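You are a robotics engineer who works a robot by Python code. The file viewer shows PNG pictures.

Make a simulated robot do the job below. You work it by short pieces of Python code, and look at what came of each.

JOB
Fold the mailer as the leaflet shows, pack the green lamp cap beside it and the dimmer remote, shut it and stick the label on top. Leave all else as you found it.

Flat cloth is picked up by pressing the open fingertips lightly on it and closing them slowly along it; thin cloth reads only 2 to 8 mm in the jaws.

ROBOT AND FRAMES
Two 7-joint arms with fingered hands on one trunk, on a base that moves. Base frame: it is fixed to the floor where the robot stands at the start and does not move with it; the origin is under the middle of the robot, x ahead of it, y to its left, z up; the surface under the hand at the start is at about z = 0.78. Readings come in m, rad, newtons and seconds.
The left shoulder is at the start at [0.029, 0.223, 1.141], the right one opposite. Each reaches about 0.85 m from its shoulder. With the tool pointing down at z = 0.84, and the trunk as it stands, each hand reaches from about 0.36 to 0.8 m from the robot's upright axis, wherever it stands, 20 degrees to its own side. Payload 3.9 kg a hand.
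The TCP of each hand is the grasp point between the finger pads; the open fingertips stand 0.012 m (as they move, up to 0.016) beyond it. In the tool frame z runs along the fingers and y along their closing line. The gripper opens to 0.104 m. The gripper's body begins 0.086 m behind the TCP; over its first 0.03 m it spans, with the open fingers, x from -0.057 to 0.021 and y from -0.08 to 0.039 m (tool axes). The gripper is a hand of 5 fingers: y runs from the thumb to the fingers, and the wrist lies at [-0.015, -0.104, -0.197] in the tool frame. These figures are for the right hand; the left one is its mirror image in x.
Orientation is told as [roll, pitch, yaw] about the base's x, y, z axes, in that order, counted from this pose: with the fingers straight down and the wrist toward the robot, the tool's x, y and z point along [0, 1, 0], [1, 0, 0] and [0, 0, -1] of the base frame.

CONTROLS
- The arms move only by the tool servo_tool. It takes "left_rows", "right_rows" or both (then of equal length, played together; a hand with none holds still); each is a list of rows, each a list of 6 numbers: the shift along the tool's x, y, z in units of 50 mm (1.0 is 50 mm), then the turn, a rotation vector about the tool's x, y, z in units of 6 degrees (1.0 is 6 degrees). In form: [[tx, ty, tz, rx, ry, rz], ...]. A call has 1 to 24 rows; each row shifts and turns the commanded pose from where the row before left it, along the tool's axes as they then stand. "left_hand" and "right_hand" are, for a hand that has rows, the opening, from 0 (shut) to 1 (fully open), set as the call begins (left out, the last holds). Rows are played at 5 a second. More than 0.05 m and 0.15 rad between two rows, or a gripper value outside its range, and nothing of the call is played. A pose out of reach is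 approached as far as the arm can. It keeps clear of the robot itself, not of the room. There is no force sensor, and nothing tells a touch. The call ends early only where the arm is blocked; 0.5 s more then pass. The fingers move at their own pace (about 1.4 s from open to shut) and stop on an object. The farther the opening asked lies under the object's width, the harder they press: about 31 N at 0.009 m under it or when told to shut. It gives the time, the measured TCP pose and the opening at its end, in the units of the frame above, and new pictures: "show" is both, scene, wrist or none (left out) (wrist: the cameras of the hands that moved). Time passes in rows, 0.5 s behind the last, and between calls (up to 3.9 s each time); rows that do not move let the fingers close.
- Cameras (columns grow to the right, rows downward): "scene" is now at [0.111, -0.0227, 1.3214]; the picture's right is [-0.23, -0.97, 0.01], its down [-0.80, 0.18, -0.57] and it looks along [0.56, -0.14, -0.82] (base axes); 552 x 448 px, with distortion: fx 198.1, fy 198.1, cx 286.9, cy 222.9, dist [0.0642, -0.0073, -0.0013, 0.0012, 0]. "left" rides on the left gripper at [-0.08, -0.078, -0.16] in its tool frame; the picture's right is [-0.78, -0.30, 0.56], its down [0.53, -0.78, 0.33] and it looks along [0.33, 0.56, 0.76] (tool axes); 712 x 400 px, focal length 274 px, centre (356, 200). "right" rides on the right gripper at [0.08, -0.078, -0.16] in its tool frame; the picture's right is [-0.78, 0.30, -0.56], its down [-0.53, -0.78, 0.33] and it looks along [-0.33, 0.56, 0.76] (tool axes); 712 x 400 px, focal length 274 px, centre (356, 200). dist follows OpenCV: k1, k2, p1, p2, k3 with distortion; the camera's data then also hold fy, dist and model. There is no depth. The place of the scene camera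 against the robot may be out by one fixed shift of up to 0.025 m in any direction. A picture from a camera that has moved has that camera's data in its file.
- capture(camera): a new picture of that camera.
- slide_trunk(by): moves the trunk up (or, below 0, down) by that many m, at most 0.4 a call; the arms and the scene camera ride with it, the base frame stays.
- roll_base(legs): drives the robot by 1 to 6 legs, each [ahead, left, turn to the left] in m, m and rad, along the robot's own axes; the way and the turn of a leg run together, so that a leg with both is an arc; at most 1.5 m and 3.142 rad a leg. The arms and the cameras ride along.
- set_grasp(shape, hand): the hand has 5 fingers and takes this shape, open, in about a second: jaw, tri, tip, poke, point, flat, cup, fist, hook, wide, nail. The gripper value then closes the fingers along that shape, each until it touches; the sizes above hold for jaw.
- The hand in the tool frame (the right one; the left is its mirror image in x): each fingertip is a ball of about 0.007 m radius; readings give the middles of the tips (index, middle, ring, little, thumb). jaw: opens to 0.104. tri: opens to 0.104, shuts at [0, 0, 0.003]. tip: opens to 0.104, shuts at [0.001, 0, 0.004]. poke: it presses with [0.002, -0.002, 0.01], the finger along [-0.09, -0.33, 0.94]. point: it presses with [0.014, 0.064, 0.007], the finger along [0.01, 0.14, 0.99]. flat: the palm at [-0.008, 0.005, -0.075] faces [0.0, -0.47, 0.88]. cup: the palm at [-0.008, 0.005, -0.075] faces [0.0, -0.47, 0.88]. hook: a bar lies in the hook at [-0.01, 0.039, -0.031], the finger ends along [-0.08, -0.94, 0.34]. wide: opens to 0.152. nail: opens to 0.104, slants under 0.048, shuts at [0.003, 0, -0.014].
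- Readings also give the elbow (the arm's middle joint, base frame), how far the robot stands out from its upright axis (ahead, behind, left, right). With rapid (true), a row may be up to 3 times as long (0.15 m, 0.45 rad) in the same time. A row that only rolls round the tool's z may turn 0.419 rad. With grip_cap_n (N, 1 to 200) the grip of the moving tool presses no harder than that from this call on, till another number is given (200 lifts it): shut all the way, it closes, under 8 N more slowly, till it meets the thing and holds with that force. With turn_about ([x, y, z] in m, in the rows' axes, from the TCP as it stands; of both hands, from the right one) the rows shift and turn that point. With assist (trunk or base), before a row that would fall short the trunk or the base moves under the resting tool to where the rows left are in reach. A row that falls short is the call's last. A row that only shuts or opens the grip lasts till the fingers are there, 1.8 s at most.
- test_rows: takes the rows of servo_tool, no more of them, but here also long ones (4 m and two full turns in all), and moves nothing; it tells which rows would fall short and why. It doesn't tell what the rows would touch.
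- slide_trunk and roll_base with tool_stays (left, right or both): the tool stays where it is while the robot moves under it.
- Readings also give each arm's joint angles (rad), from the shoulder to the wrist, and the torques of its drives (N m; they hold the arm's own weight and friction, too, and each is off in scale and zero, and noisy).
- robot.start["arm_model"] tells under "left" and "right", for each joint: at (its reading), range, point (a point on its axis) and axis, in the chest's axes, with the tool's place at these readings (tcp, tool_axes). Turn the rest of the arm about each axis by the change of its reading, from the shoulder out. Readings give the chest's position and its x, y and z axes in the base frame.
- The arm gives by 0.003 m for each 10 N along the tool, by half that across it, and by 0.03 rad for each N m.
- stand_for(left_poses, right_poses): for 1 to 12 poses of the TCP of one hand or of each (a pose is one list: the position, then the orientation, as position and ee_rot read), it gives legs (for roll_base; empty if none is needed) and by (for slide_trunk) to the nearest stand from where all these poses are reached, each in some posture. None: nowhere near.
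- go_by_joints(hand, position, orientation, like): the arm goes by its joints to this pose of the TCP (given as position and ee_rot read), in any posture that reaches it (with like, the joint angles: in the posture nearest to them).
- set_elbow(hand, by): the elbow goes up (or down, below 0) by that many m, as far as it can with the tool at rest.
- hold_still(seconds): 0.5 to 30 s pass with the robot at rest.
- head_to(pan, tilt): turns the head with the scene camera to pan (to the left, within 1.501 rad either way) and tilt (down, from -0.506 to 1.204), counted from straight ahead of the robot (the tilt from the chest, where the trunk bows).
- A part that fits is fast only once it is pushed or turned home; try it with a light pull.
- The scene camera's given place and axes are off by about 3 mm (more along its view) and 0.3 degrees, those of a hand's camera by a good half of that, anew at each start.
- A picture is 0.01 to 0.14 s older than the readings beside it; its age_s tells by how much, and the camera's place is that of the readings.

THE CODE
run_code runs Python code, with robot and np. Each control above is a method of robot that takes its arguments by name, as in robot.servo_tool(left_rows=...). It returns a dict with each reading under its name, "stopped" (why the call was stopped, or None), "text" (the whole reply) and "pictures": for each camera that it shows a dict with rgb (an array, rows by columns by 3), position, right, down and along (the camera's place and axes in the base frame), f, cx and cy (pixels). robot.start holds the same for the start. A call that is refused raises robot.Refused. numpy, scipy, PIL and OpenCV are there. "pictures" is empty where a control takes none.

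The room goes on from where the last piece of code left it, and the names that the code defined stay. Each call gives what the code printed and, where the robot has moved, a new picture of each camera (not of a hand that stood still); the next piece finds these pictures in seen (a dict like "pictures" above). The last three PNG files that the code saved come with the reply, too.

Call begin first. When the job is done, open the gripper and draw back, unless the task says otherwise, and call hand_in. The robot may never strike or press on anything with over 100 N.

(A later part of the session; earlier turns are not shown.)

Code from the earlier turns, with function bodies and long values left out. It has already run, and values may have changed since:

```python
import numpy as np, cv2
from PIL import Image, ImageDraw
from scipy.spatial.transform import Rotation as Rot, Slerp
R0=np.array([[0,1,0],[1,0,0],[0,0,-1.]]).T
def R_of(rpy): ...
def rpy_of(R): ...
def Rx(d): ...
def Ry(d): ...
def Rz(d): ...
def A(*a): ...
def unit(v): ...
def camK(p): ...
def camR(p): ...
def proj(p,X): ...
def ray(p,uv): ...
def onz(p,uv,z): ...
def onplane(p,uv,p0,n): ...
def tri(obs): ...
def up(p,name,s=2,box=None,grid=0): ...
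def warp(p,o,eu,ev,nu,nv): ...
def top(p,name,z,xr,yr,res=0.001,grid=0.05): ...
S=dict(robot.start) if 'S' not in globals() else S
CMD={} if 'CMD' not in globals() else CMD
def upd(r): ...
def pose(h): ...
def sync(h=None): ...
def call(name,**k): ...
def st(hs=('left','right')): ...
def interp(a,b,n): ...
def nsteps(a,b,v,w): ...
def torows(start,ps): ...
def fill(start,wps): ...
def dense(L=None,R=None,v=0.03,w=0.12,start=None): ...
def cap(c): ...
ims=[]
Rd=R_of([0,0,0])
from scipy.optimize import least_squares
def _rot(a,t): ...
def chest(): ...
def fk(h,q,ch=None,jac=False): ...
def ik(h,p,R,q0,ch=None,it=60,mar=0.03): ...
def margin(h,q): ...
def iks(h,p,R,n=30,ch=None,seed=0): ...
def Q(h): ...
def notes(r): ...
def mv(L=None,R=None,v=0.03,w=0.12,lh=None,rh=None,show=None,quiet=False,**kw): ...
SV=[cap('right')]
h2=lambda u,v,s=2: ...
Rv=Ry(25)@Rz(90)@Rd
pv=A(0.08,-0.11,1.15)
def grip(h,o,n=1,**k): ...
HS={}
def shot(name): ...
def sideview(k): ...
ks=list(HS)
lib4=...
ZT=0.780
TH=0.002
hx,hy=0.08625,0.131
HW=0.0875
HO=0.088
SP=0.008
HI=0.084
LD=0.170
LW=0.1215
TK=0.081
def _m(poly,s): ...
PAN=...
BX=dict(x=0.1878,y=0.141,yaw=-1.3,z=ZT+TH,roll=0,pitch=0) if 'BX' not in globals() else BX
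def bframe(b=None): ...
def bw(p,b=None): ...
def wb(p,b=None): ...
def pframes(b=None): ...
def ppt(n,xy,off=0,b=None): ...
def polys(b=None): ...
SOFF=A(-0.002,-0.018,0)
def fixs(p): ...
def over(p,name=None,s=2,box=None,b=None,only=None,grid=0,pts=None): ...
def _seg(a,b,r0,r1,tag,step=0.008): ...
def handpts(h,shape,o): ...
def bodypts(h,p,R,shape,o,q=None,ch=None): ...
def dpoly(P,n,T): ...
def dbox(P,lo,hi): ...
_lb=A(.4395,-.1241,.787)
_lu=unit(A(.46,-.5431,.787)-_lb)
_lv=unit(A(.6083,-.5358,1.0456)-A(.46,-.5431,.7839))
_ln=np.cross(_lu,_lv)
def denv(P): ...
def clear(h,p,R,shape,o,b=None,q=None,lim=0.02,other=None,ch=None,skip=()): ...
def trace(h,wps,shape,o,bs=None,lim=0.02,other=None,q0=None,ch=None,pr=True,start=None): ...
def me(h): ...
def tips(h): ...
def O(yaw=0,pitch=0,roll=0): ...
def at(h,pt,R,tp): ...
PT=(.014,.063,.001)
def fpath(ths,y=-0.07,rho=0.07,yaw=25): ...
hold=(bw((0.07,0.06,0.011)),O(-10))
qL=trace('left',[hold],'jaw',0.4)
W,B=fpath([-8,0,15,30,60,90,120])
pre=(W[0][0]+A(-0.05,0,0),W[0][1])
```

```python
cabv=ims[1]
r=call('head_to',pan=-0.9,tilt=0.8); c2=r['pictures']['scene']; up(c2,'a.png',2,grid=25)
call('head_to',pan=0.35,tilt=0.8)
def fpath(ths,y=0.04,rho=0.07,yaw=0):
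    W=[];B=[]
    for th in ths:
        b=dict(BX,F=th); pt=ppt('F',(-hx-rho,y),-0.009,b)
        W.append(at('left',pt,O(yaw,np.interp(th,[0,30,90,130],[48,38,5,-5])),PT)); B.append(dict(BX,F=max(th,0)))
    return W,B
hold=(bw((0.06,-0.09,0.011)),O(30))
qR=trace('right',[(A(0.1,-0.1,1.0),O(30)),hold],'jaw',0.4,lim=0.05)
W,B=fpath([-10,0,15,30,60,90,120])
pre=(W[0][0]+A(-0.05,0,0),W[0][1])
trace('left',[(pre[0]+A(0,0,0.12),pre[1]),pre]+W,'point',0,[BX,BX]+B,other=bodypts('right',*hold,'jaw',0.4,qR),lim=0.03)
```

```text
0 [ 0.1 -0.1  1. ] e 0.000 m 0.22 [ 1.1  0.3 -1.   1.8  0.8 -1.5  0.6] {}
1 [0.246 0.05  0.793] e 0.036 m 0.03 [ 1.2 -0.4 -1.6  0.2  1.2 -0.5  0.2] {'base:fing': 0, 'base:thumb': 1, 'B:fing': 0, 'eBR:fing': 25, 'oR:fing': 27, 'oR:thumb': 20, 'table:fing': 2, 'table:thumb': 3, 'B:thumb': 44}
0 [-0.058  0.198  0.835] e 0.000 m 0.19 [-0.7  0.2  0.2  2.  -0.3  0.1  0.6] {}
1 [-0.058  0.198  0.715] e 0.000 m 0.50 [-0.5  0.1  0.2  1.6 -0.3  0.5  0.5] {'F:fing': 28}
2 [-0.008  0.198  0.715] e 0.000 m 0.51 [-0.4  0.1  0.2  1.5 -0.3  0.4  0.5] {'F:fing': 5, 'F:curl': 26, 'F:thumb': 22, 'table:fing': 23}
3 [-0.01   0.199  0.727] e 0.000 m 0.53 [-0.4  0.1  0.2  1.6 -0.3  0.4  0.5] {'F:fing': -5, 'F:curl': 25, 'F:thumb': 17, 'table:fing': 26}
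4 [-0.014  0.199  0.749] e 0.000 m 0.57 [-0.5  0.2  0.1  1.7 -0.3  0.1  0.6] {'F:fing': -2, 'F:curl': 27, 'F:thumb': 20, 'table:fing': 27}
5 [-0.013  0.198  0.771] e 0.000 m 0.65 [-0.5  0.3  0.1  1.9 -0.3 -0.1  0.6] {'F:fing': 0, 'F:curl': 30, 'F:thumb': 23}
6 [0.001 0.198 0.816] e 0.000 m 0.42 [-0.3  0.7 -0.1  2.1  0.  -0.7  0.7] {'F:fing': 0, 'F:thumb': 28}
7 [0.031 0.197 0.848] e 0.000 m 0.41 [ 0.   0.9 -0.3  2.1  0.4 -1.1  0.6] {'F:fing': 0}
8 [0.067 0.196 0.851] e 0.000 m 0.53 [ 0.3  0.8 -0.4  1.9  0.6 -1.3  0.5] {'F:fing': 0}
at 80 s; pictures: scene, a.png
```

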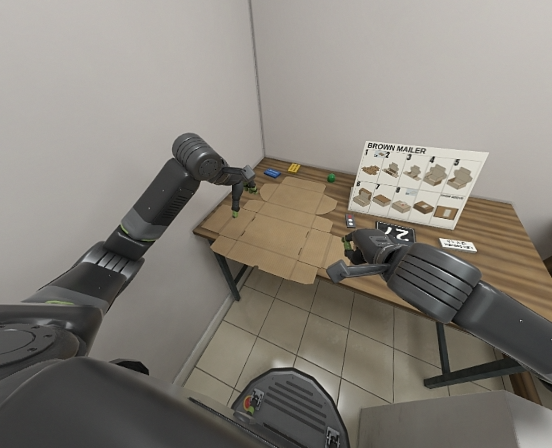

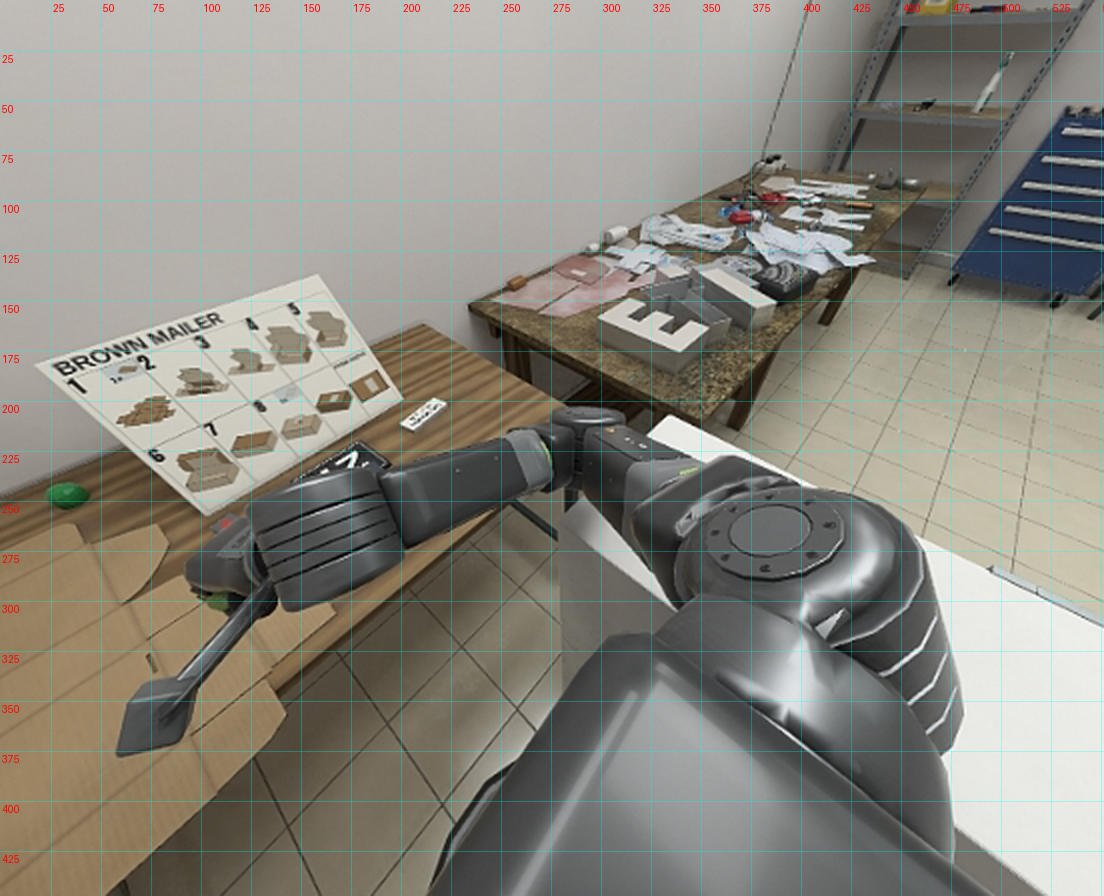

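```python
print(tri([(c2,(334,207)),(cabv,(349,205))]),tri([(c2,(279,258)),(cabv,(356,273))]))
def chs(dx=0,dy=0,dz=0,yaw=0):
    c,C=chest(); return c+A(dx,dy,dz),Rz(yaw)@C
ch=chs(0.08,0,-0.03)
hold=(bw((0.055,-0.08,0.011)),O(30))
qR=trace('right',[(A(0.15,-0.1,1.0),O(30)),hold],'jaw',0.4,lim=0.05,ch=ch,start=(pose('right')[0]+A(.08,0,-.03),pose('right')[1]))
W,B=fpath([-10,0,15,30,60,90,120],y=0.06)
pre=(W[0][0]+A(-0.04,0,0),W[0][1])
trace('left',[(pre[0]+A(0,0,0.12),pre[1]),pre]+W,'point',0,[BX,BX]+B,other=bodypts('right',*hold,'jaw',0.4,qR,ch),lim=0.03,ch=ch)
```

```text
(array([-0.1393, -0.7068,  0.9487]), [0.0009, 0.0009]) (array([-0.124 , -0.4215,  0.9431]), [0.0023, 0.0023])
0 [ 0.15 -0.1   1.  ] e 0.000 m 0.23 [ 1.1  0.3 -1.   1.9  0.8 -1.6  0.7] {}
1 [0.241 0.06  0.793] e 0.000 m 0.17 [ 1.  -0.2 -1.2  0.8  0.5 -0.9  0.5] {'base:fing': 0, 'base:thumb': 1, 'B:fing': 0, 'oR:fing': 34, 'oR:thumb': 27, 'table:fing': 2, 'table:thumb': 3, 'eBR:fing': 31, 'B:thumb': 49}
0 [-0.047  0.218  0.835] e 0.020 m 0.03 [-1.   0.5  0.1  2.2  1.   0.4 -0.5] {}
1 [-0.047  0.218  0.715] e 0.000 m 0.18 [-0.7  0.6 -0.2  1.7  0.8  0.7 -0.4] {'F:fing': 20}
2 [-0.007  0.218  0.715] e 0.000 m 0.46 [-0.6  0.6 -0.2  1.7  0.9  0.6 -0.4] {'F:fing': 5, 'F:curl': 26, 'F:thumb': 22, 'table:fing': 22}
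3 [-0.01   0.219  0.727] e 0.000 m 0.47 [-0.7  0.6 -0.1  1.8  0.9  0.6 -0.4] {'F:fing': -5, 'F:curl': 25, 'F:thumb': 17, 'eFL:curl': 29, 'table:fing': 25}
4 [-0.014  0.219  0.749] e 0.000 m 0.39 [-0.8  0.5  0.   1.9  1.   0.3 -0.5] {'F:fing': -2, 'F:curl': 27, 'F:thumb': 20, 'table:fing': 27}
5 [-0.012  0.218  0.771] e 0.000 m 0.38 [-0.8  0.3  0.2  2.1  1.   0.  -0.7] {'F:fing': 0, 'F:curl': 30, 'F:thumb': 23}
6 [0.001 0.218 0.816] e 0.000 m 0.20 [-0.5  0.   0.5  2.3  0.6 -0.9 -0.4] {'F:fing': 0, 'F:thumb': 28}
7 [0.031 0.217 0.848] e 0.000 m 0.17 [-0.2  0.1  0.4  2.3  0.4 -1.5 -0.2] {'F:fing': 0}
8 [0.067 0.216 0.851] e 0.000 m 0.25 [ 0.   0.2  0.3  2.2  0.3 -1.7 -0.1] {'F:fing': 0}
at 80 s; pictures: none, as the robot has not moved
```

```python
lib5=r'''
_denv0=denv if '_denv0' not in globals() else _denv0
def denv(P):
    d=_denv0(P); d['cab']=dbox(P,(-1,-.71,0),(-.122,-.415,.948)); return d
def room(lim=0.05):
    out={}
    for h in ('left','right'):
        P,r,t=me(h); d=denv(P)
        for n in ('cab','wallL','leaflet'):
            m=(d[n]-r).min()
            if m<lim: out[h+':'+n]=round(float(m)*1000)
    return out
def go(L=None,R=None,v=0.03,w=0.12,chunk=8,keep=False,lh=None,rh=None,quiet=False,**kw):
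    for h,x in (('left',L),('right',R)):
        if x is not None and not keep: sync(h)
    D=dense(L,R,v,w); n=len(list(D.values())[0]); r=None; last=room(0.2)
    for i in range(0,n,chunk):
        a=dict(kw)
        for h in D: a[h+'_rows']=torows(CMD[h],D[h][i:i+chunk])
        if i==0:
            if lh is not None: a['left_hand']=float(lh)
            if rh is not None: a['right_hand']=float(rh)
        r=call('servo_tool',**a)
        for h in D: CMD[h]=D[h][i:i+chunk][-1]
        nn=[l for l in notes(r) if 'allow a turn' not in l]
        if nn: print('NOTE',nn)
        bad=bool(r.get('stopped')) or any(('out of reach' in l or 'short' in l or 'blocked' in l) for l in nn)
        now=room(0.2)
        near={k:m for k,m in now.items() if m<25 and m<last.get(k,200)-2}
        if near and i+chunk<n: print('NEAR',near); bad=True
        last=now
        if bad:
            for h in D: sync(h)
            st(list(D)); raise RuntimeError('move cut short at row %d of %d'%(i+chunk,n))
    for h in D:
        p,Q_=pose(h); e=p-D[h][-1][0]; ea=np.degrees(Rot.from_matrix(Q_@D[h][-1][1].T).as_rotvec())
        if not quiet or np.linalg.norm(e)>0.004: print(h,'at',p,'err',(e*1000).round(1),ea.round(1),'w',S[h+'_width'],'elb',np.round(S[h+'_elbow'],2),room() or '')
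    return r
def goto(L=None,R=None,**k):
    r=go(L,R,**k); a={}
    for n,h,x in (('L','left',L),('R','right',R)):
        if x is not None and np.linalg.norm(pose(h)[0]-CMD[h][0])>0.0012: a[n]=[CMD[h]]
    if a: r=go(quiet=True,**a)
    return r
def rel(h,d,**k):
    if not k.get('keep'): sync(h)
    return go(**{('L' if h=='left' else 'R'):[(CMD[h][0]+np.array(d,float),CMD[h][1])]},**k)
def grip(h,o,n=1,**k):
    r=call('servo_tool',**{h+'_rows':[[0]*6]*n,h+'_hand':float(o)},**k); return r
def shape(h,s): return call('set_grasp',shape=s,hand=h)
'''
open('lib5.py','w').write(lib5); exec(lib5)
print(room(0.2))
r=call('roll_base',legs=[[0.075,0,0]]); sync(); st()
shape('right','jaw'); grip('right',0.4,3)
hold=(bw((0.055,-0.08,0.011)),O(30))
goto(R=[(A(0.15,-0.08,0.98),O(30)),(hold[0]+A(0,0,0.015),hold[1])],chunk=5)
print(S['right_fingertips'])
for k in range(10):
    rel('right',(0,0,-0.002),keep=True,quiet=True); print(round(CMD['right'][0][2],4),pose('right')[0],tips('right')[:,2],S['right_joint torques'])
    if pose('right')[0][2]-CMD['right'][0][2]>0.002: break
```

```text
{'left:wallL': 81, 'right:cab': 48}
left p [0.1698 0.1906 1.0188] rpy [-0.2  0.  -0.3] w 0.1038 jaw q [ 0.64  0.77 -0.28  1.99  0.73 -1.67  0.49] elb [-0.148  0.339  1.041]
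right p [ 0.0691 -0.1522  1.0183] rpy [ -0.1 -10.1  19.9] w 0.0001 point q [ 0.95  0.53 -1.05  2.38  0.5  -1.7   1.03] elb [-0.06  -0.487  1.059]
t 82.0 base [-0.318, -0.1043, -0.002] chest [-0.3409, -0.1093, 1.223]
right at [0.2409 0.0603 0.8093] err [-0.1  0.5  1.3] [-0.1  0.2  0.2] w 0.0423 elb [-0.02 -0.24  1.08] 
[[0.0061, 0.0279, 0.0045], [-0.0112, 0.0283, 0.0038], [-0.0267, 0.0292, 0.0003], [-0.0438, 0.0305, -0.0121], [-0.0001, -0.0294, 0.0029]]
0.806 [0.2414 0.0624 0.8052] [0.8006 0.8013 0.8048 0.8172 0.8024] [17.13, -3.4, 3.68, 3.05, -0.41, 0.59, 0.05]
0.804 [0.2412 0.0616 0.8046] [0.8    0.8007 0.8042 0.8166 0.8018] [17.26, -4.43, 3.94, 2.82, -0.39, 0.7, -0.01]
0.802 [0.2411 0.0599 0.8013] [0.7967 0.7975 0.801  0.8134 0.7985] [17.61, -4.3, 3.97, 2.8, -0.27, 0.66, -0.03]
0.8 [0.2407 0.0609 0.7992] [0.7946 0.7954 0.7989 0.8113 0.7964] [17.3, -3.62, 3.61, 3.3, -0.38, 0.56, 0.02]
0.798 [0.2402 0.0599 0.7973] [0.7927 0.7934 0.7969 0.8093 0.7945] [17.25, -4.43, 3.83, 2.95, -0.32, 0.7, -0.04]
0.796 [0.2408 0.0592 0.794 ] [0.7894 0.7901 0.7936 0.806  0.7912] [17.11, -4.43, 3.57, 2.76, -0.15, 0.7, -0.05]
0.794 [0.2419 0.0597 0.7951] [0.7909 0.7913 0.7948 0.8072 0.7921] [13.99, -3.0, 2.49, 2.5, -0.11, 0.22, -0.07]
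0.792 [0.2423 0.0595 0.7948] [0.7906 0.791  0.7945 0.8068 0.7918] [13.08, -3.49, 2.52, 1.8, -0.01, 0.1, -0.17]
at 95 s; pictures: scene, right, left
```

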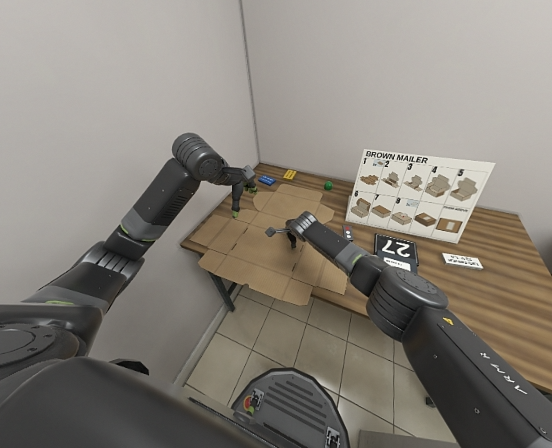

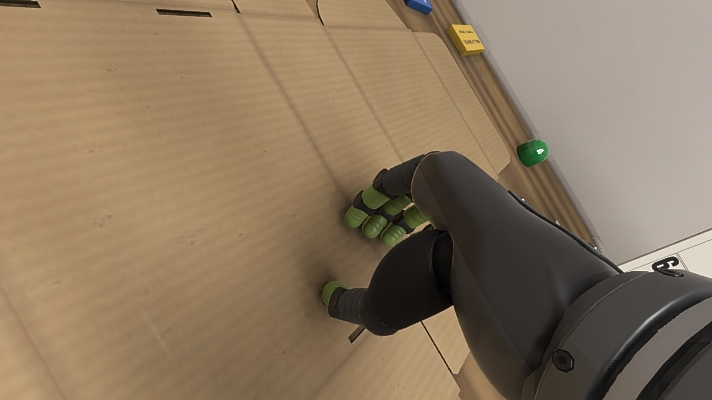

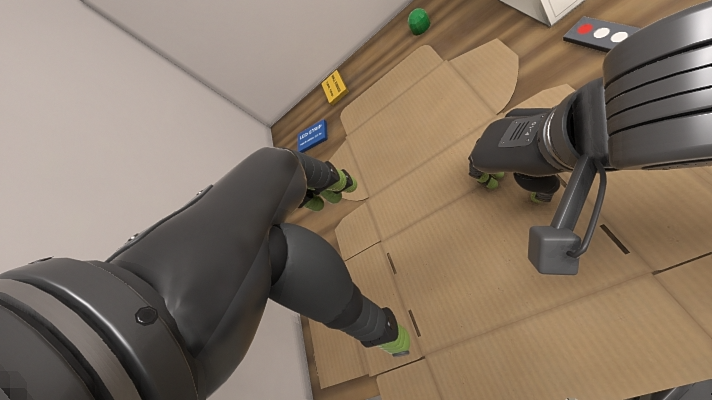

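```python
BX['z']=0.783; ZT=0.7805; TH=0.0025
shape('left','point')
W,B=fpath([-12,0,15,30,60,90,120],y=0.06)
pre=(W[0][0]+A(-0.04,0,0),W[0][1])
wp=[(A(0.02,0.21,0.9),O(0,15)),(pre[0]+A(0,0,0.05),O(0,40)),pre]
trace('left',wp,'point',0,BX,other=me('right'),lim=0.03)
D=dense(L=wp,v=0.1,w=0.3); print(robot.test_rows(left_rows=torows(CMD['left'],D['left']))['text'])
```

```text
0 [0.02 0.21 0.9 ] e 0.000 m 0.08 [-0.5  0.8  0.2  2.4  0.3 -1.   0.6] {}
1 [-0.047  0.218  0.763] e 0.000 m 0.10 [-0.8  0.3  0.2  1.9 -0.1  0.2  0.4] {'F:fing': 17}
2 [-0.047  0.218  0.713] e 0.000 m 0.39 [-0.7  0.2  0.2  1.6 -0.1  0.6  0.3] {'F:fing': 8}
every row is in reach
left fingertips at the last pose, as now bent (base frame): [[-0.006, 0.205, 0.757], [-0.094, 0.228, 0.745], [-0.099, 0.243, 0.746], [-0.101, 0.256, 0.748], [-0.045, 0.2, 0.757]]
at 97 s; pictures: scene, left
```

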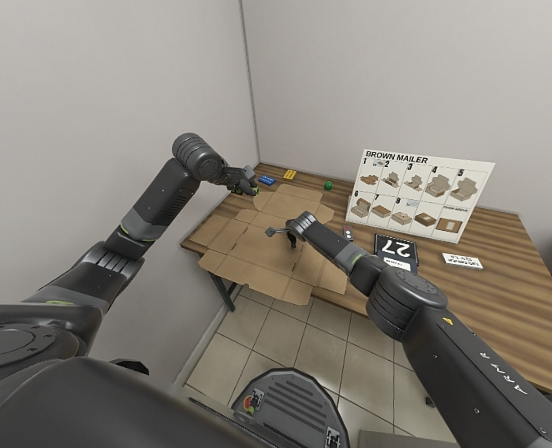

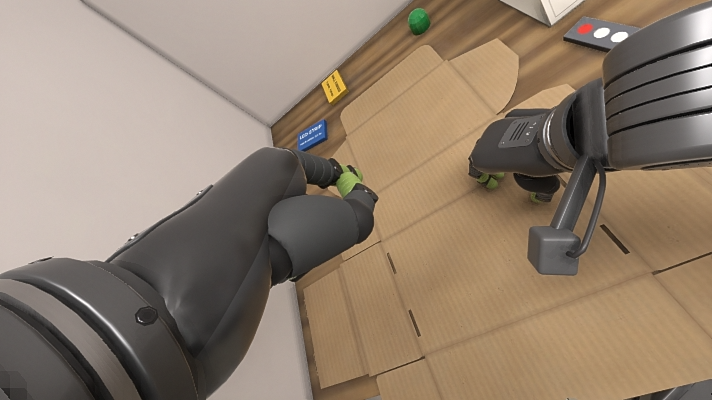

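```python
goto(L=wp,v=0.025,chunk=5); st('left'); print(tips('left')[0], pose('right')[0])
go(L=W[:1],v=0.01,keep=True); print(tips('left')[0])
go(L=W[1:5],v=0.008,w=0.08,keep=True,chunk=24); print(tips('left')[0], pose('right')[0])
over(cap('scene'),'a.png',4,(160,150,380,320),dict(BX,F=60))
over(cap('right'),'b.png',1.5,None,dict(BX,F=60))
```

```text
left at [-0.0455  0.218   0.7131] err [ 1.  -0.5 -0.4] [-0.1  0.2  0.1] w 0.0 elb [-0.49  0.18  0.96] 
left p [-0.0474  0.218   0.7154] rpy [  0.  -48.3   0.1] w 0.0 point q [-0.67  0.19  0.17  1.58 -0.06  0.58  0.3 ] elb [-0.49   0.176  0.964]
t 104.5 base [-0.3181, -0.1044, -0.002] chest [-0.3444, -0.1079, 1.2233]
[-0.0074  0.2044  0.7573] [0.2395 0.06   0.7952]
left at [-0.0087  0.2196  0.7137] err [-2.2  1.1  0.2] [-0.1 -0.4  0.1] w 0.0 elb [-0.47  0.18  0.94] 
[0.0313 0.2061 0.7557]
left at [-0.0034  0.2173  0.8167] err [-4.6 -0.6 -0.3] [-0.1  0.2  0.5] w 0.0 elb [-0.47  0.29  1.  ] 
[0.0554 0.2044 0.8399] [0.2412 0.0621 0.7985]
at 109 s; pictures: scene, right, left, a.png, b.png
```

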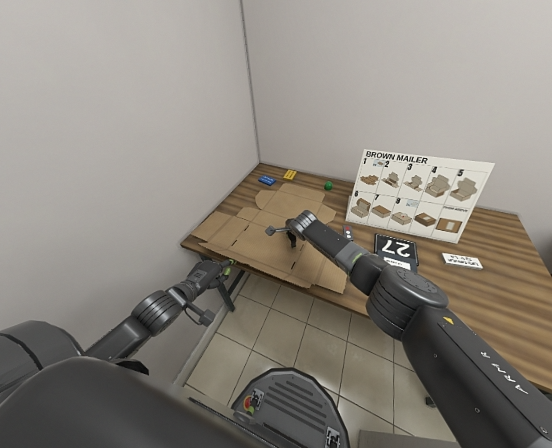

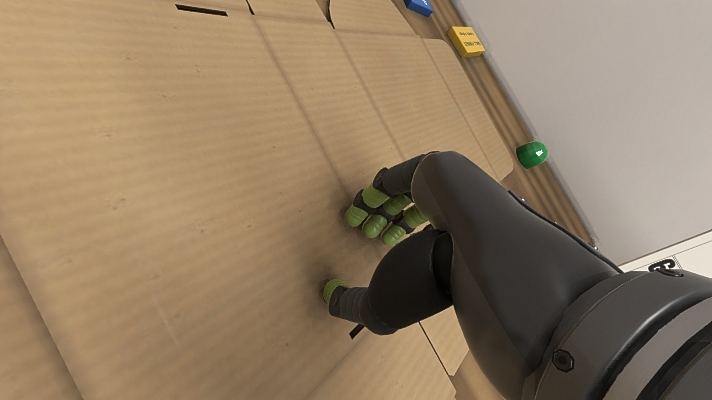

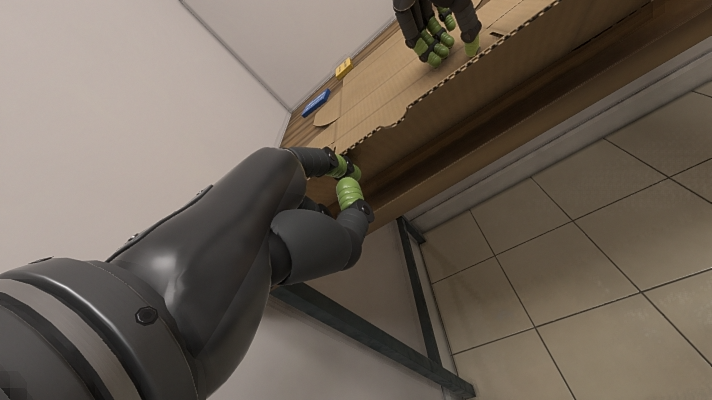

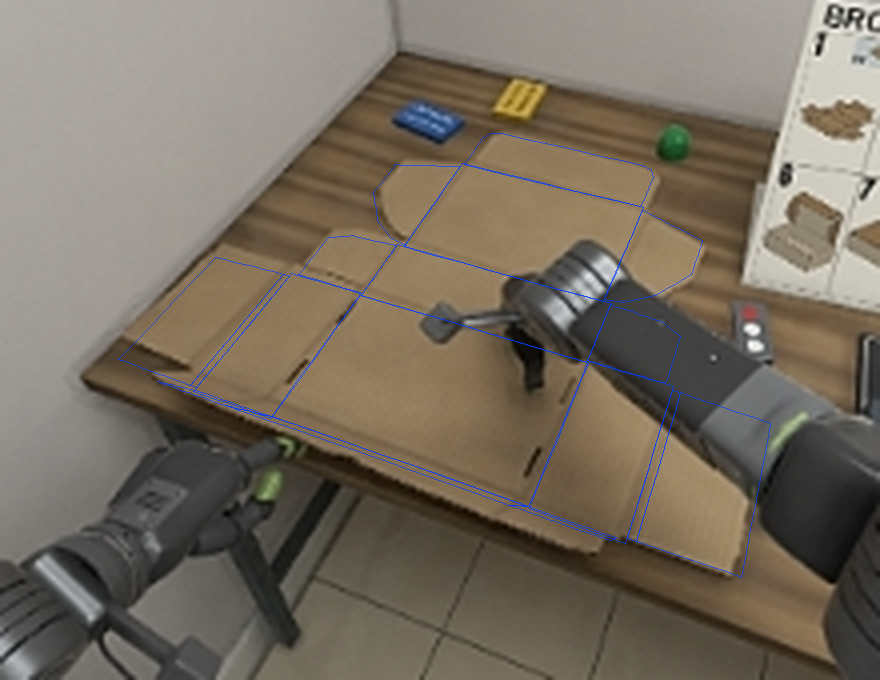

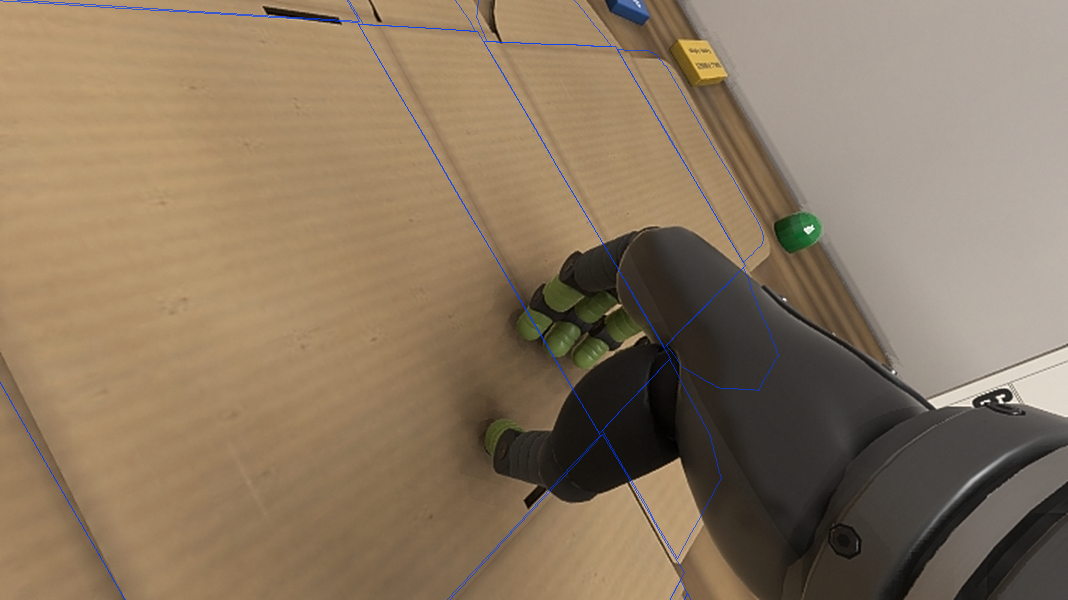

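```python
def force(h,t0):
    J=fk(h,Q(h),None,True)[3][:3]; dt=np.array(S[h+'_joint torques'])-np.array(t0); w=np.array([1,1,1,1,2,3,3.])
    return -np.linalg.lstsq(J.T*w[:,None],dt*w,rcond=None)[0]
print(S['right_joint torques'],force('right',[17.2,-4.2,3.8,2.95,-0.3,0.68,0]),tips('right'))
print(S['left_joint torques'],S['left_fingertips'])
up(seen['left'],'a.png',3,(250,0,712,260))
```

```text
[9.79, -2.55, 1.33, 1.2, -0.01, -0.3, -0.1] [-0.3812 -1.5214 13.7195] [[0.2615 0.082  0.7951]
 [0.2713 0.0667 0.7946]
 [0.2799 0.0538 0.7981]
 [0.2897 0.0397 0.8105]
 [0.2176 0.048  0.795 ]]
[0.7, 5.58, 4.0, 8.54, -0.14, 2.01, -0.11] [[-0.0134, 0.0631, -0.0003], [0.0101, -0.0072, -0.0585], [0.025, -0.0093, -0.062], [0.0368, -0.0087, -0.0675], [-0.0164, 0.0312, -0.0274]]
at 109 s; pictures: a.png
```

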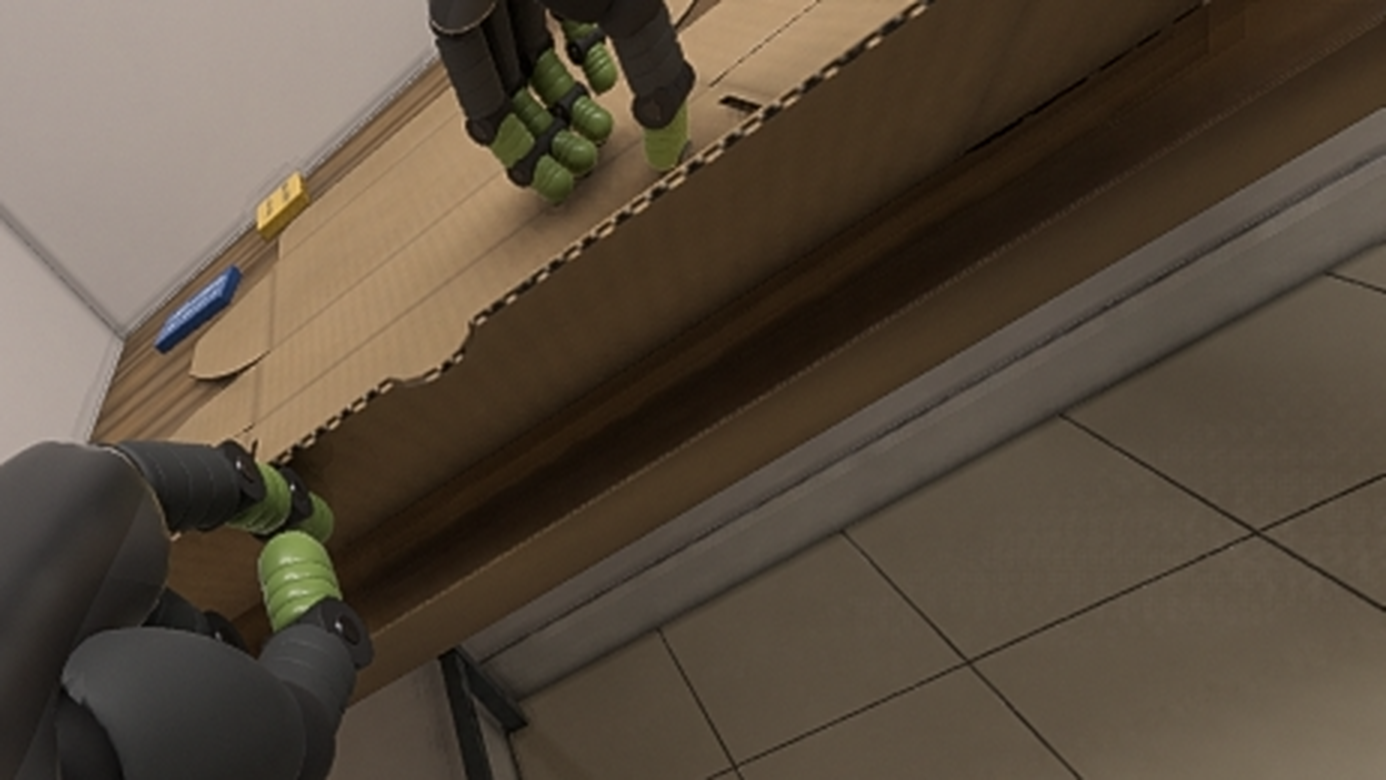

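```python
go(L=[W[3],W[2],W[1]],v=0.01,w=0.1,keep=True,chunk=24); print(tips('left')[0], pose('right')[0],force('right',[17.2,-4.2,3.8,2.95,-0.3,0.68,0]))
rel('right',(0,0,0.03),keep=True,v=0.01)
over(cap('scene'),'a.png',4,(160,150,380,320),dict(BX,F=15))
over(cap('right'),'b.png',1.5,None,dict(BX,F=15))
over(cap('left'),'c.png',1.5,None,dict(BX,F=15))
```

```text
left at [-0.0135  0.2156  0.7298] err [-3.6 -2.9  1.9] [-0.2 -0.4 -0.1] w 0.0 elb [-0.48  0.18  0.95] 
[0.0281 0.2023 0.7772] [0.2398 0.0601 0.7953] [1.1586 0.856  3.81  ]
right at [0.241  0.0598 0.8212] err [ 0.   0.  -0.8] [ 0.2 -0.2  0.2] w 0.0431 elb [-0.02 -0.24  1.08]
at 114 s; pictures: scene, right, left, a.png, b.png, c.png
```

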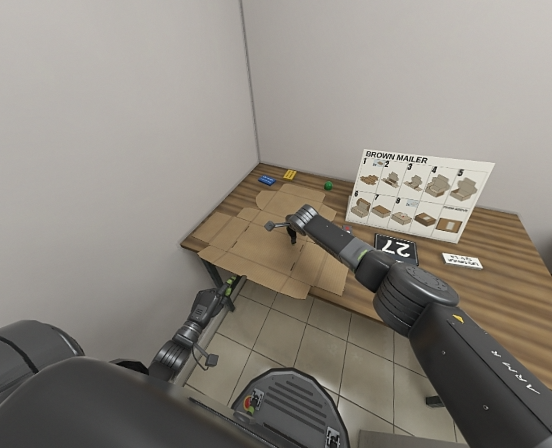

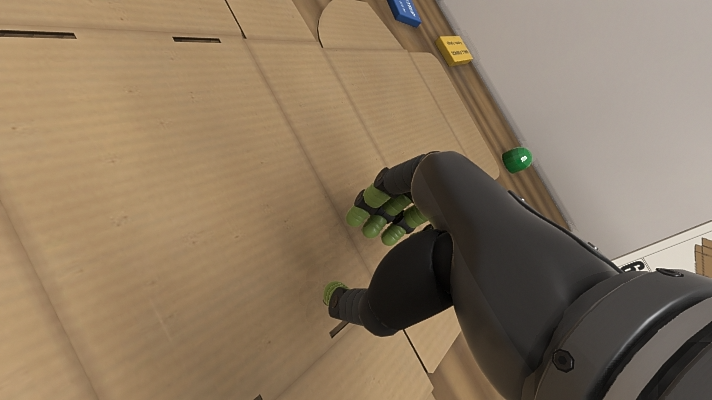

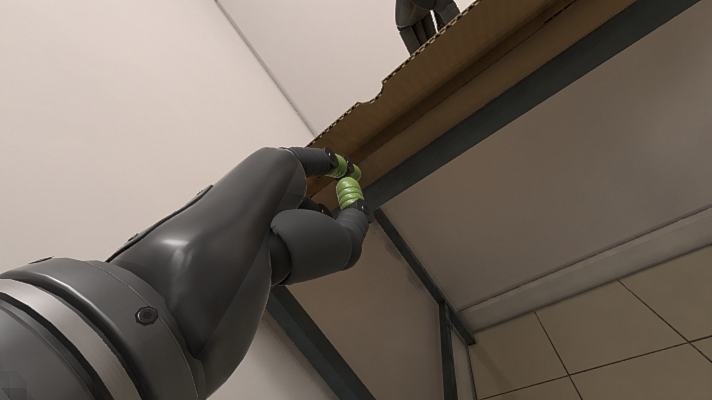

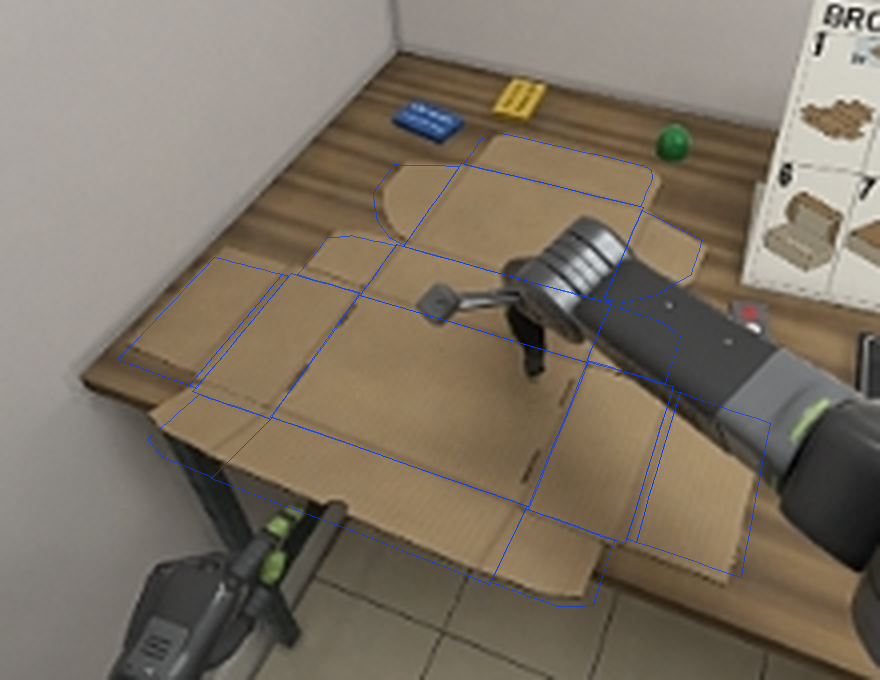

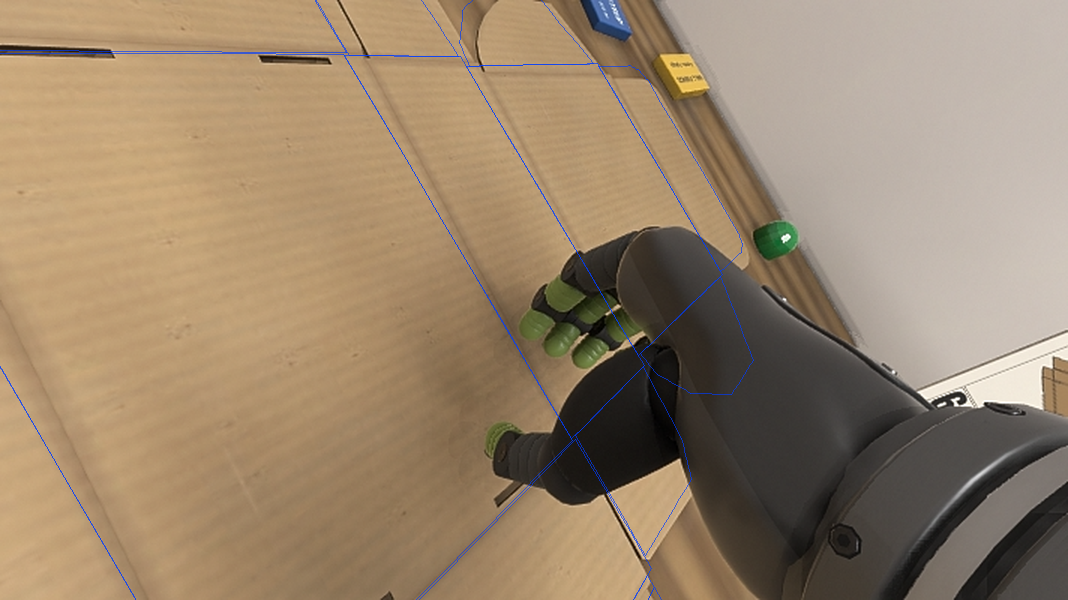

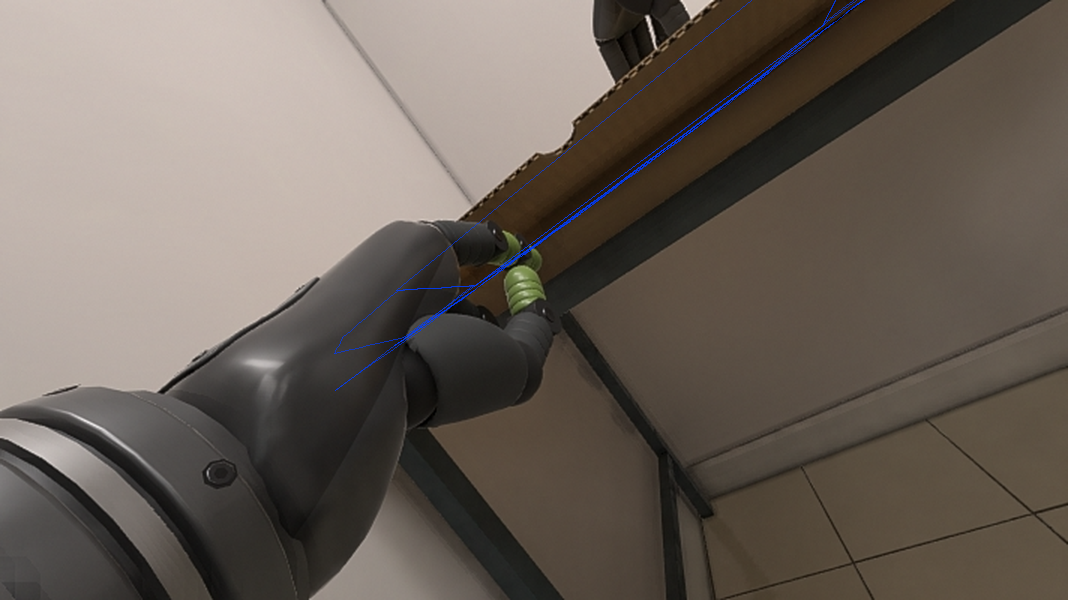

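```python
lib6=r'''
def V(n,i): return (n,PAN[n][3][i])
def E(n,i): 
    P=PAN[n][3]; return (n,P[i],P[(i+1)%len(P)])
SL={'FL':('base',(-.046,.126)),'BL':('base',(.046,.126)),'FR':('base',(-.046,-.126)),'BR':('base',(.046,-.126))}
def fit(obs,keys,b=None,apply=True,prior=0.003):
    b=dict(BX if b is None else b); sc=np.array([0.001 if k in('x','y','z') else 0.5 for k in keys]); x0=np.array([b.get(k,0) for k in keys],float)
    def f(x,pr=True):
        bb=dict(b,**dict(zip(keys,x0+x*sc))); T=pframes(bb); out=[]
        for p,ft,uv in obs:
            p=fixs(p); t,R=T[ft[0]]; v=ray(p,[uv])[0]; c=p['position']
            a=t+R@A(*ft[1],0)
            if len(ft)==2:
                d=a-c; out+=list(np.cross(v,d/np.linalg.norm(d))*p['f'])
            else:
                n=unit(np.cross(a-c,t+R@A(*ft[2],0)-c)); out+=[float(n@v)*p['f'],0,0]
        return np.r_[out,x*prior] if pr else np.array(out)
    s=least_squares(f,np.zeros(len(keys)),loss='soft_l1'); d=dict(zip(keys,[round(float(v),4 if k in('x','y','z') else 1) for k,v in zip(keys,x0+s.x*sc)]))
    print('fit',d,'res px',np.linalg.norm(f(s.x,False).reshape(-1,3),axis=1).round(1))
    if apply: BX.update(d)
    return dict(b,**d)
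def px(u,v,s=1,o=(0,0)): return ((u+.5)/s-.5+o[0],(v+.5)/s-.5+o[1])
def force(h,t0):
    J=fk(h,Q(h),None,True)[3][:3]; dt=np.array(S[h+'_joint torques'])-np.array(t0); w=np.array([1,1,1,1,2,3,3.])
    return -np.linalg.lstsq(J.T*w[:,None],dt*w,rcond=None)[0]
T0={}
def press(h,p,R,depth=0.003,up_=0.012,d=(0,0,-1)):
    k='L' if h=='left' else 'R'; d=unit(d)
    goto(**{k:[(p-d*up_,R)]},quiet=True); T0[h]=np.array(S[h+'_joint torques'])
    go(**{k:[(p+d*depth,R)]},v=0.005,quiet=True)
    print(h,'pressing at',pose(h)[0],'tips z',tips(h)[:,2],'F',force(h,T0[h]).round(1))
'''
open('lib6.py','w').write(lib6); exec(lib6)
pr,pl,ps=seen['right'],seen['left'],seen['scene']
fit([(pr,SL['BL'],(197,40)),(pr,('base',(-.028,.126)),(75,35)),(pr,('base',(.028,-.126)),(332,335)),(pr,('base',(hx,-.05),(hx,.05)),(300,137)),(pr,('base',(-hx,-.05),(-hx,.05)),(50,297)),
 (pl,('F',(-hx-HW,-.05),(-hx-HW,.05)),(420,47)),(pl,('F',(-hx-HW,-.05),(-hx-HW,.05)),(335,122))],['x','y','yaw','F'],dict(BX,F=20))
```

```text
fit {'x': 0.1942, 'y': 0.143, 'yaw': -3.8, 'F': 21.8} res px [1.  1.4 1.7 2.7 0.2 0.7 0.7]
at 114 s; pictures: none, as the robot has not moved
```

```python
hold=(bw((-0.02,-0.03,0.0115)),O(80))
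W,B=fpath([0,15,30,45,60,75,90,100,110,117],y=0.035)
qR=trace('right',[(hold[0]+A(0,0,0.03),hold[1]),hold],'jaw',0.7,dict(BX,F=117),lim=0.03)
trace('left',W,'point',0,B,other=bodypts('right',*hold,'jaw',0.7,qR),lim=0.03)
go(R=[(hold[0]+A(0,0,0.03),hold[1])],rh=0.7)
press('right',*hold,depth=0.005)
go(L=W[:1],v=0.01)
go(L=W[1:7],v=0.008,w=0.08,keep=True,chunk=24); print(tips('left')[0], pose('right')[0],force('right',T0['right']))
over(cap('scene'),'a.png',4,(160,150,380,320),dict(BX,F=90))
```

```text
0 [0.172 0.114 0.824] e 0.000 m 0.08 [ 1.1 -0.3 -1.3  0.6  1.4 -0.9 -0.7] {'base:fing': 28, 'base:thumb': 29, 'B:fing': 29, 'F:thumb': 12, 'F:fing': 15, 'F:palm': 27}
1 [0.172 0.114 0.794] e 0.002 m 0.03 [ 1.1 -0.4 -1.6  0.4  1.7 -0.7 -0.8] {'base:fing': 0, 'base:thumb': 1, 'F:fing': 11, 'F:palm': 9, 'F:thumb': 9, 'table:fing': 3, 'table:thumb': 4}
0 [-0.002  0.202  0.728] e 0.000 m 0.56 [-0.6  0.2  0.1  1.6 -0.1  0.4  0.3] {'F:fing': -6, 'F:curl': 25, 'F:thumb': 17, 'table:fing': 17}
1 [-0.006  0.202  0.75 ] e 0.000 m 0.49 [-0.7  0.2  0.1  1.8 -0.1  0.2  0.3] {'F:fing': -2, 'F:curl': 28, 'F:thumb': 20, 'table:fing': 20}
2 [-0.005  0.202  0.772] e 0.000 m 0.46 [-0.7  0.3  0.1  2.  -0.1  0.   0.4] {'F:fing': 0, 'F:thumb': 23, 'table:fing': 29}
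3 [-0.     0.201  0.796] e 0.000 m 0.39 [-0.7  0.4  0.1  2.1 -0.  -0.3  0.4] {'F:fing': 0, 'F:thumb': 25}
4 [0.009 0.2   0.817] e 0.000 m 0.28 [-0.6  0.5  0.1  2.2  0.1 -0.6  0.5] {'F:fing': 0, 'F:thumb': 27}
5 [0.022 0.199 0.835] e 0.000 m 0.23 [-0.5  0.6  0.1  2.3  0.2 -0.9  0.5] {'F:fing': -1, 'F:thumb': 29}
6 [0.039 0.198 0.849] e 0.000 m 0.24 [-0.3  0.7 -0.   2.3  0.4 -1.1  0.5] {'F:fing': -1}
7 [0.051 0.197 0.852] e 0.000 m 0.29 [-0.2  0.7 -0.   2.2  0.4 -1.2  0.5] {'F:fing': -1}
8 [0.063 0.197 0.853] e 0.000 m 0.34 [-0.1  0.7 -0.1  2.2  0.5 -1.3  0.5] {'F:fing': -1}
9 [0.071 0.196 0.852] e 0.000 m 0.37 [-0.   0.7 -0.1  2.1  0.5 -1.3  0.5] {'F:fing': 0, 'other:fing': 30}
right at [0.1738 0.1137 0.8232] err [ 1.5 -0.7 -1.3] [-0.1  0.  -0.3] w 0.0694 elb [-0.03 -0.21  1.09] 
NOTE ["right hand out of reach, approached as far as the arm can: row 3 (row 3: the arm would meet the robot's body; short by 0.005 m and 0.0 rad)"]
right p [0.1721 0.1136 0.8   ] rpy [-0.1 -0.2 79.9] w 0.0694 jaw q [ 1.09 -0.37 -1.37  0.45  1.49 -0.8  -0.8 ] elb [-0.039 -0.199  1.085]
t 118.7 base [-0.3181, -0.1044, -0.002] chest [-0.3425, -0.1078, 1.2242]
Traceback (most recent call last):
  File "code27", line 7, in <module>
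    press('right',*hold,depth=0.005)
    ~~~~~^^^^^^^^^^^^^^^^^^^^^^^^^^^
RuntimeError: move cut short at row 8 of 4
at 119 s; pictures: scene, right
```

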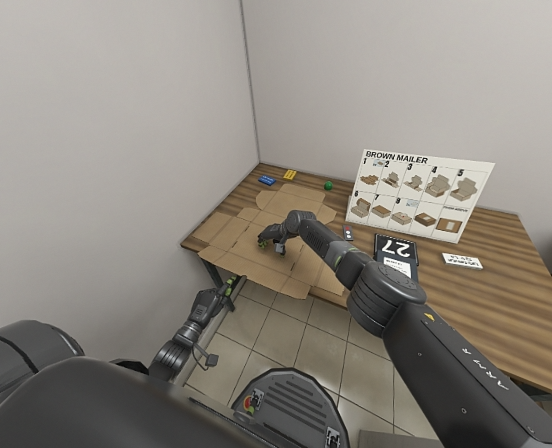

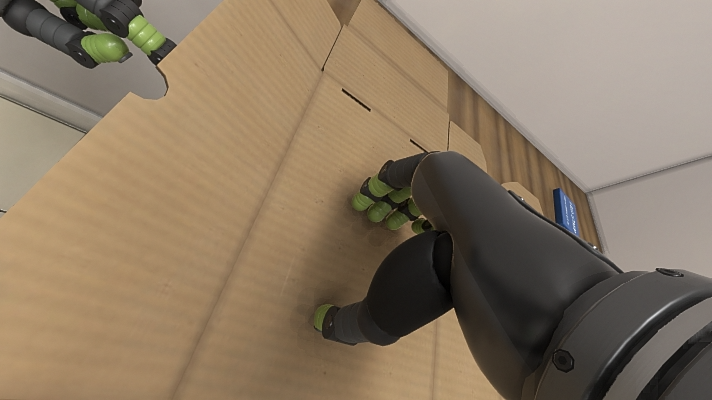

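```python
hold=(bw((-0.02,-0.06,0.0115)),O(70))
W,B=fpath([0,15,30,45,60,75,90,100,110,117],y=0.03)
qR=trace('right',[(hold[0]+A(0,0,0.012),hold[1]),hold],'jaw',0.7,dict(BX,F=117),lim=0.02)
press('right',*hold,depth=0.005)
go(L=W[:1],v=0.01)
go(L=W[1:7],v=0.008,w=0.08,keep=True,chunk=24); print(tips('left')[0], pose('right')[0],force('right',T0['right']))
over(cap('scene'),'a.png',4,(160,150,380,320),dict(BX,F=90))
```

```text
0 [0.17  0.084 0.806] e 0.000 m 0.16 [ 1.1 -0.2 -1.5  0.8  1.3 -0.7 -0.3] {'base:fing': 9, 'base:thumb': 10, 'F:fing': 15, 'F:palm': 14, 'F:thumb': 3, 'table:fing': 12, 'table:thumb': 13}
1 [0.17  0.084 0.794] e 0.000 m 0.23 [ 1.1 -0.2 -1.5  0.8  1.3 -0.7 -0.3] {'base:fing': 0, 'base:thumb': 1, 'F:fing': 16, 'F:palm': 13, 'F:thumb': 3, 'table:fing': 3, 'table:thumb': 4}
right at [0.1708 0.0861 0.7944] err [0.5 1.6 4.9] [ 0.4 -0.4 -0.1] w 0.0691 elb [-0.03 -0.26  1.07] 
right pressing at [0.1708 0.0861 0.7944] tips z [0.7908 0.7922 0.7934 0.8079 0.791 ] F [-0.2 -3.1 11.3]
left at [-0.0036  0.1988  0.7307] err [-1.   1.5  2.8] [ 0.4 -0.1  0.1] w 0.0 elb [-0.47  0.17  0.95] 
left at [0.0361 0.195  0.8504] err [-2.2  1.8  1.9] [0.1 0.4 0.1] w 0.0961 elb [-0.36  0.33  0.98] 
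[0.099  0.1817 0.8558] [0.172  0.0892 0.7945] [ 0.9586 -1.2854 11.4703]
at 127 s; pictures: scene, right, left, a.png
```

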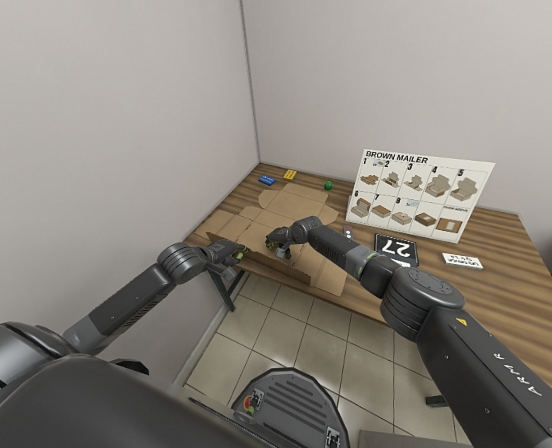

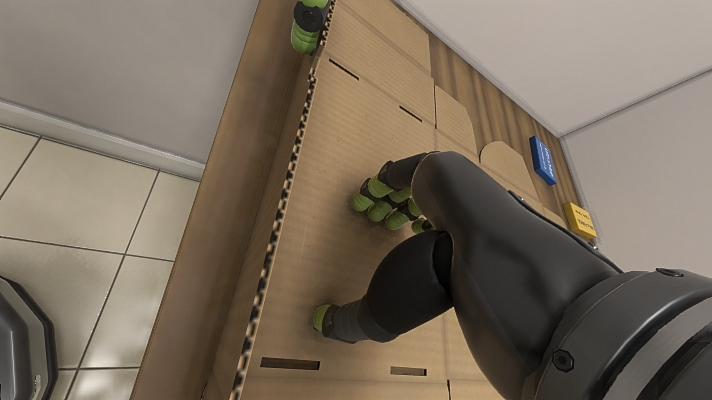

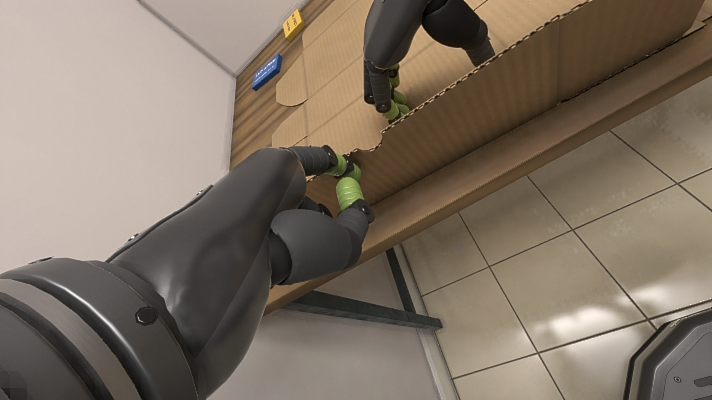

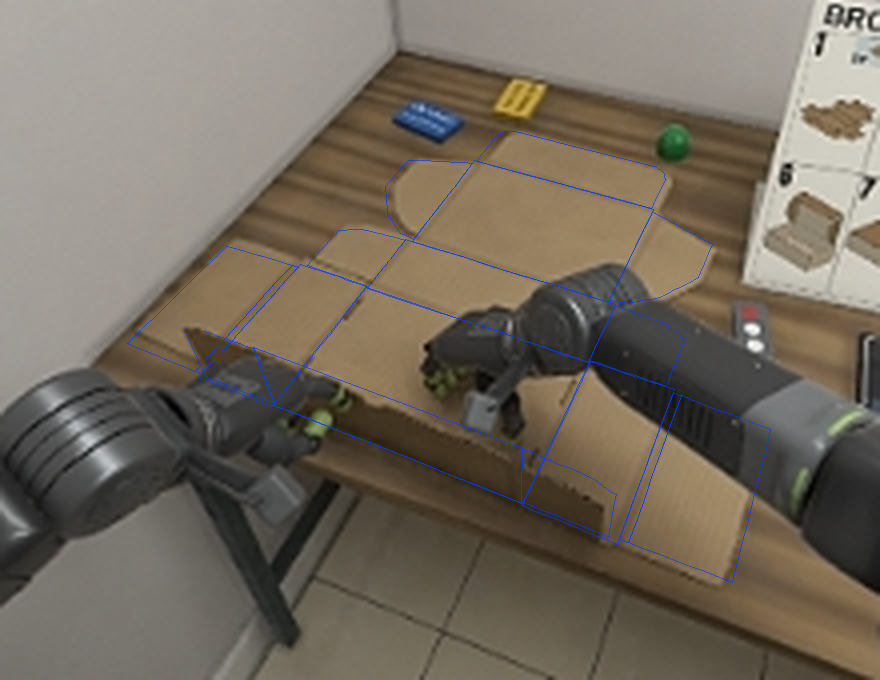

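```python
pr,pl=seen['right'],seen['left']
topF=('F',(-hx-HW,-.05),(-hx-HW,.05))
fit([(pr,SL['BL'],(411,114)),(pr,SL['FL'],(344,70)),(pr,SL['FR'],(290,364)),(pr,SL['BR'],(408,371)),(pr,topF,(276,230)),(pr,topF,(306,105)),(pl,topF,(480,66)),(pl,topF,(560,17))],['x','y','yaw','F'],dict(BX,F=85))
over(pr,'a.png',2)
W,B=fpath([90,100,110,117],y=0.028)
for b in B: print(clear('right',*pose('right'),'jaw',0.68,b))
```

```text
fit {'x': 0.1982, 'y': 0.141, 'yaw': -6.2, 'F': 83.5} res px [1.2 1.2 0.6 0.4 0.6 0.7 0.6 1.8]
{'base:fing': 1, 'base:thumb': 1, 'table:fing': 3, 'table:thumb': 4}
{'base:fing': 1, 'base:thumb': 1, 'table:fing': 3, 'table:thumb': 4}
{'base:fing': 1, 'base:thumb': 1, 'F:palm': 20, 'F:thumb': 13, 'table:fing': 3, 'table:thumb': 4}
{'base:fing': 1, 'base:thumb': 1, 'F:fing': 14, 'F:palm': 11, 'F:thumb': 4, 'table:fing': 3, 'table:thumb': 4}
at 127 s; pictures: a.png
```

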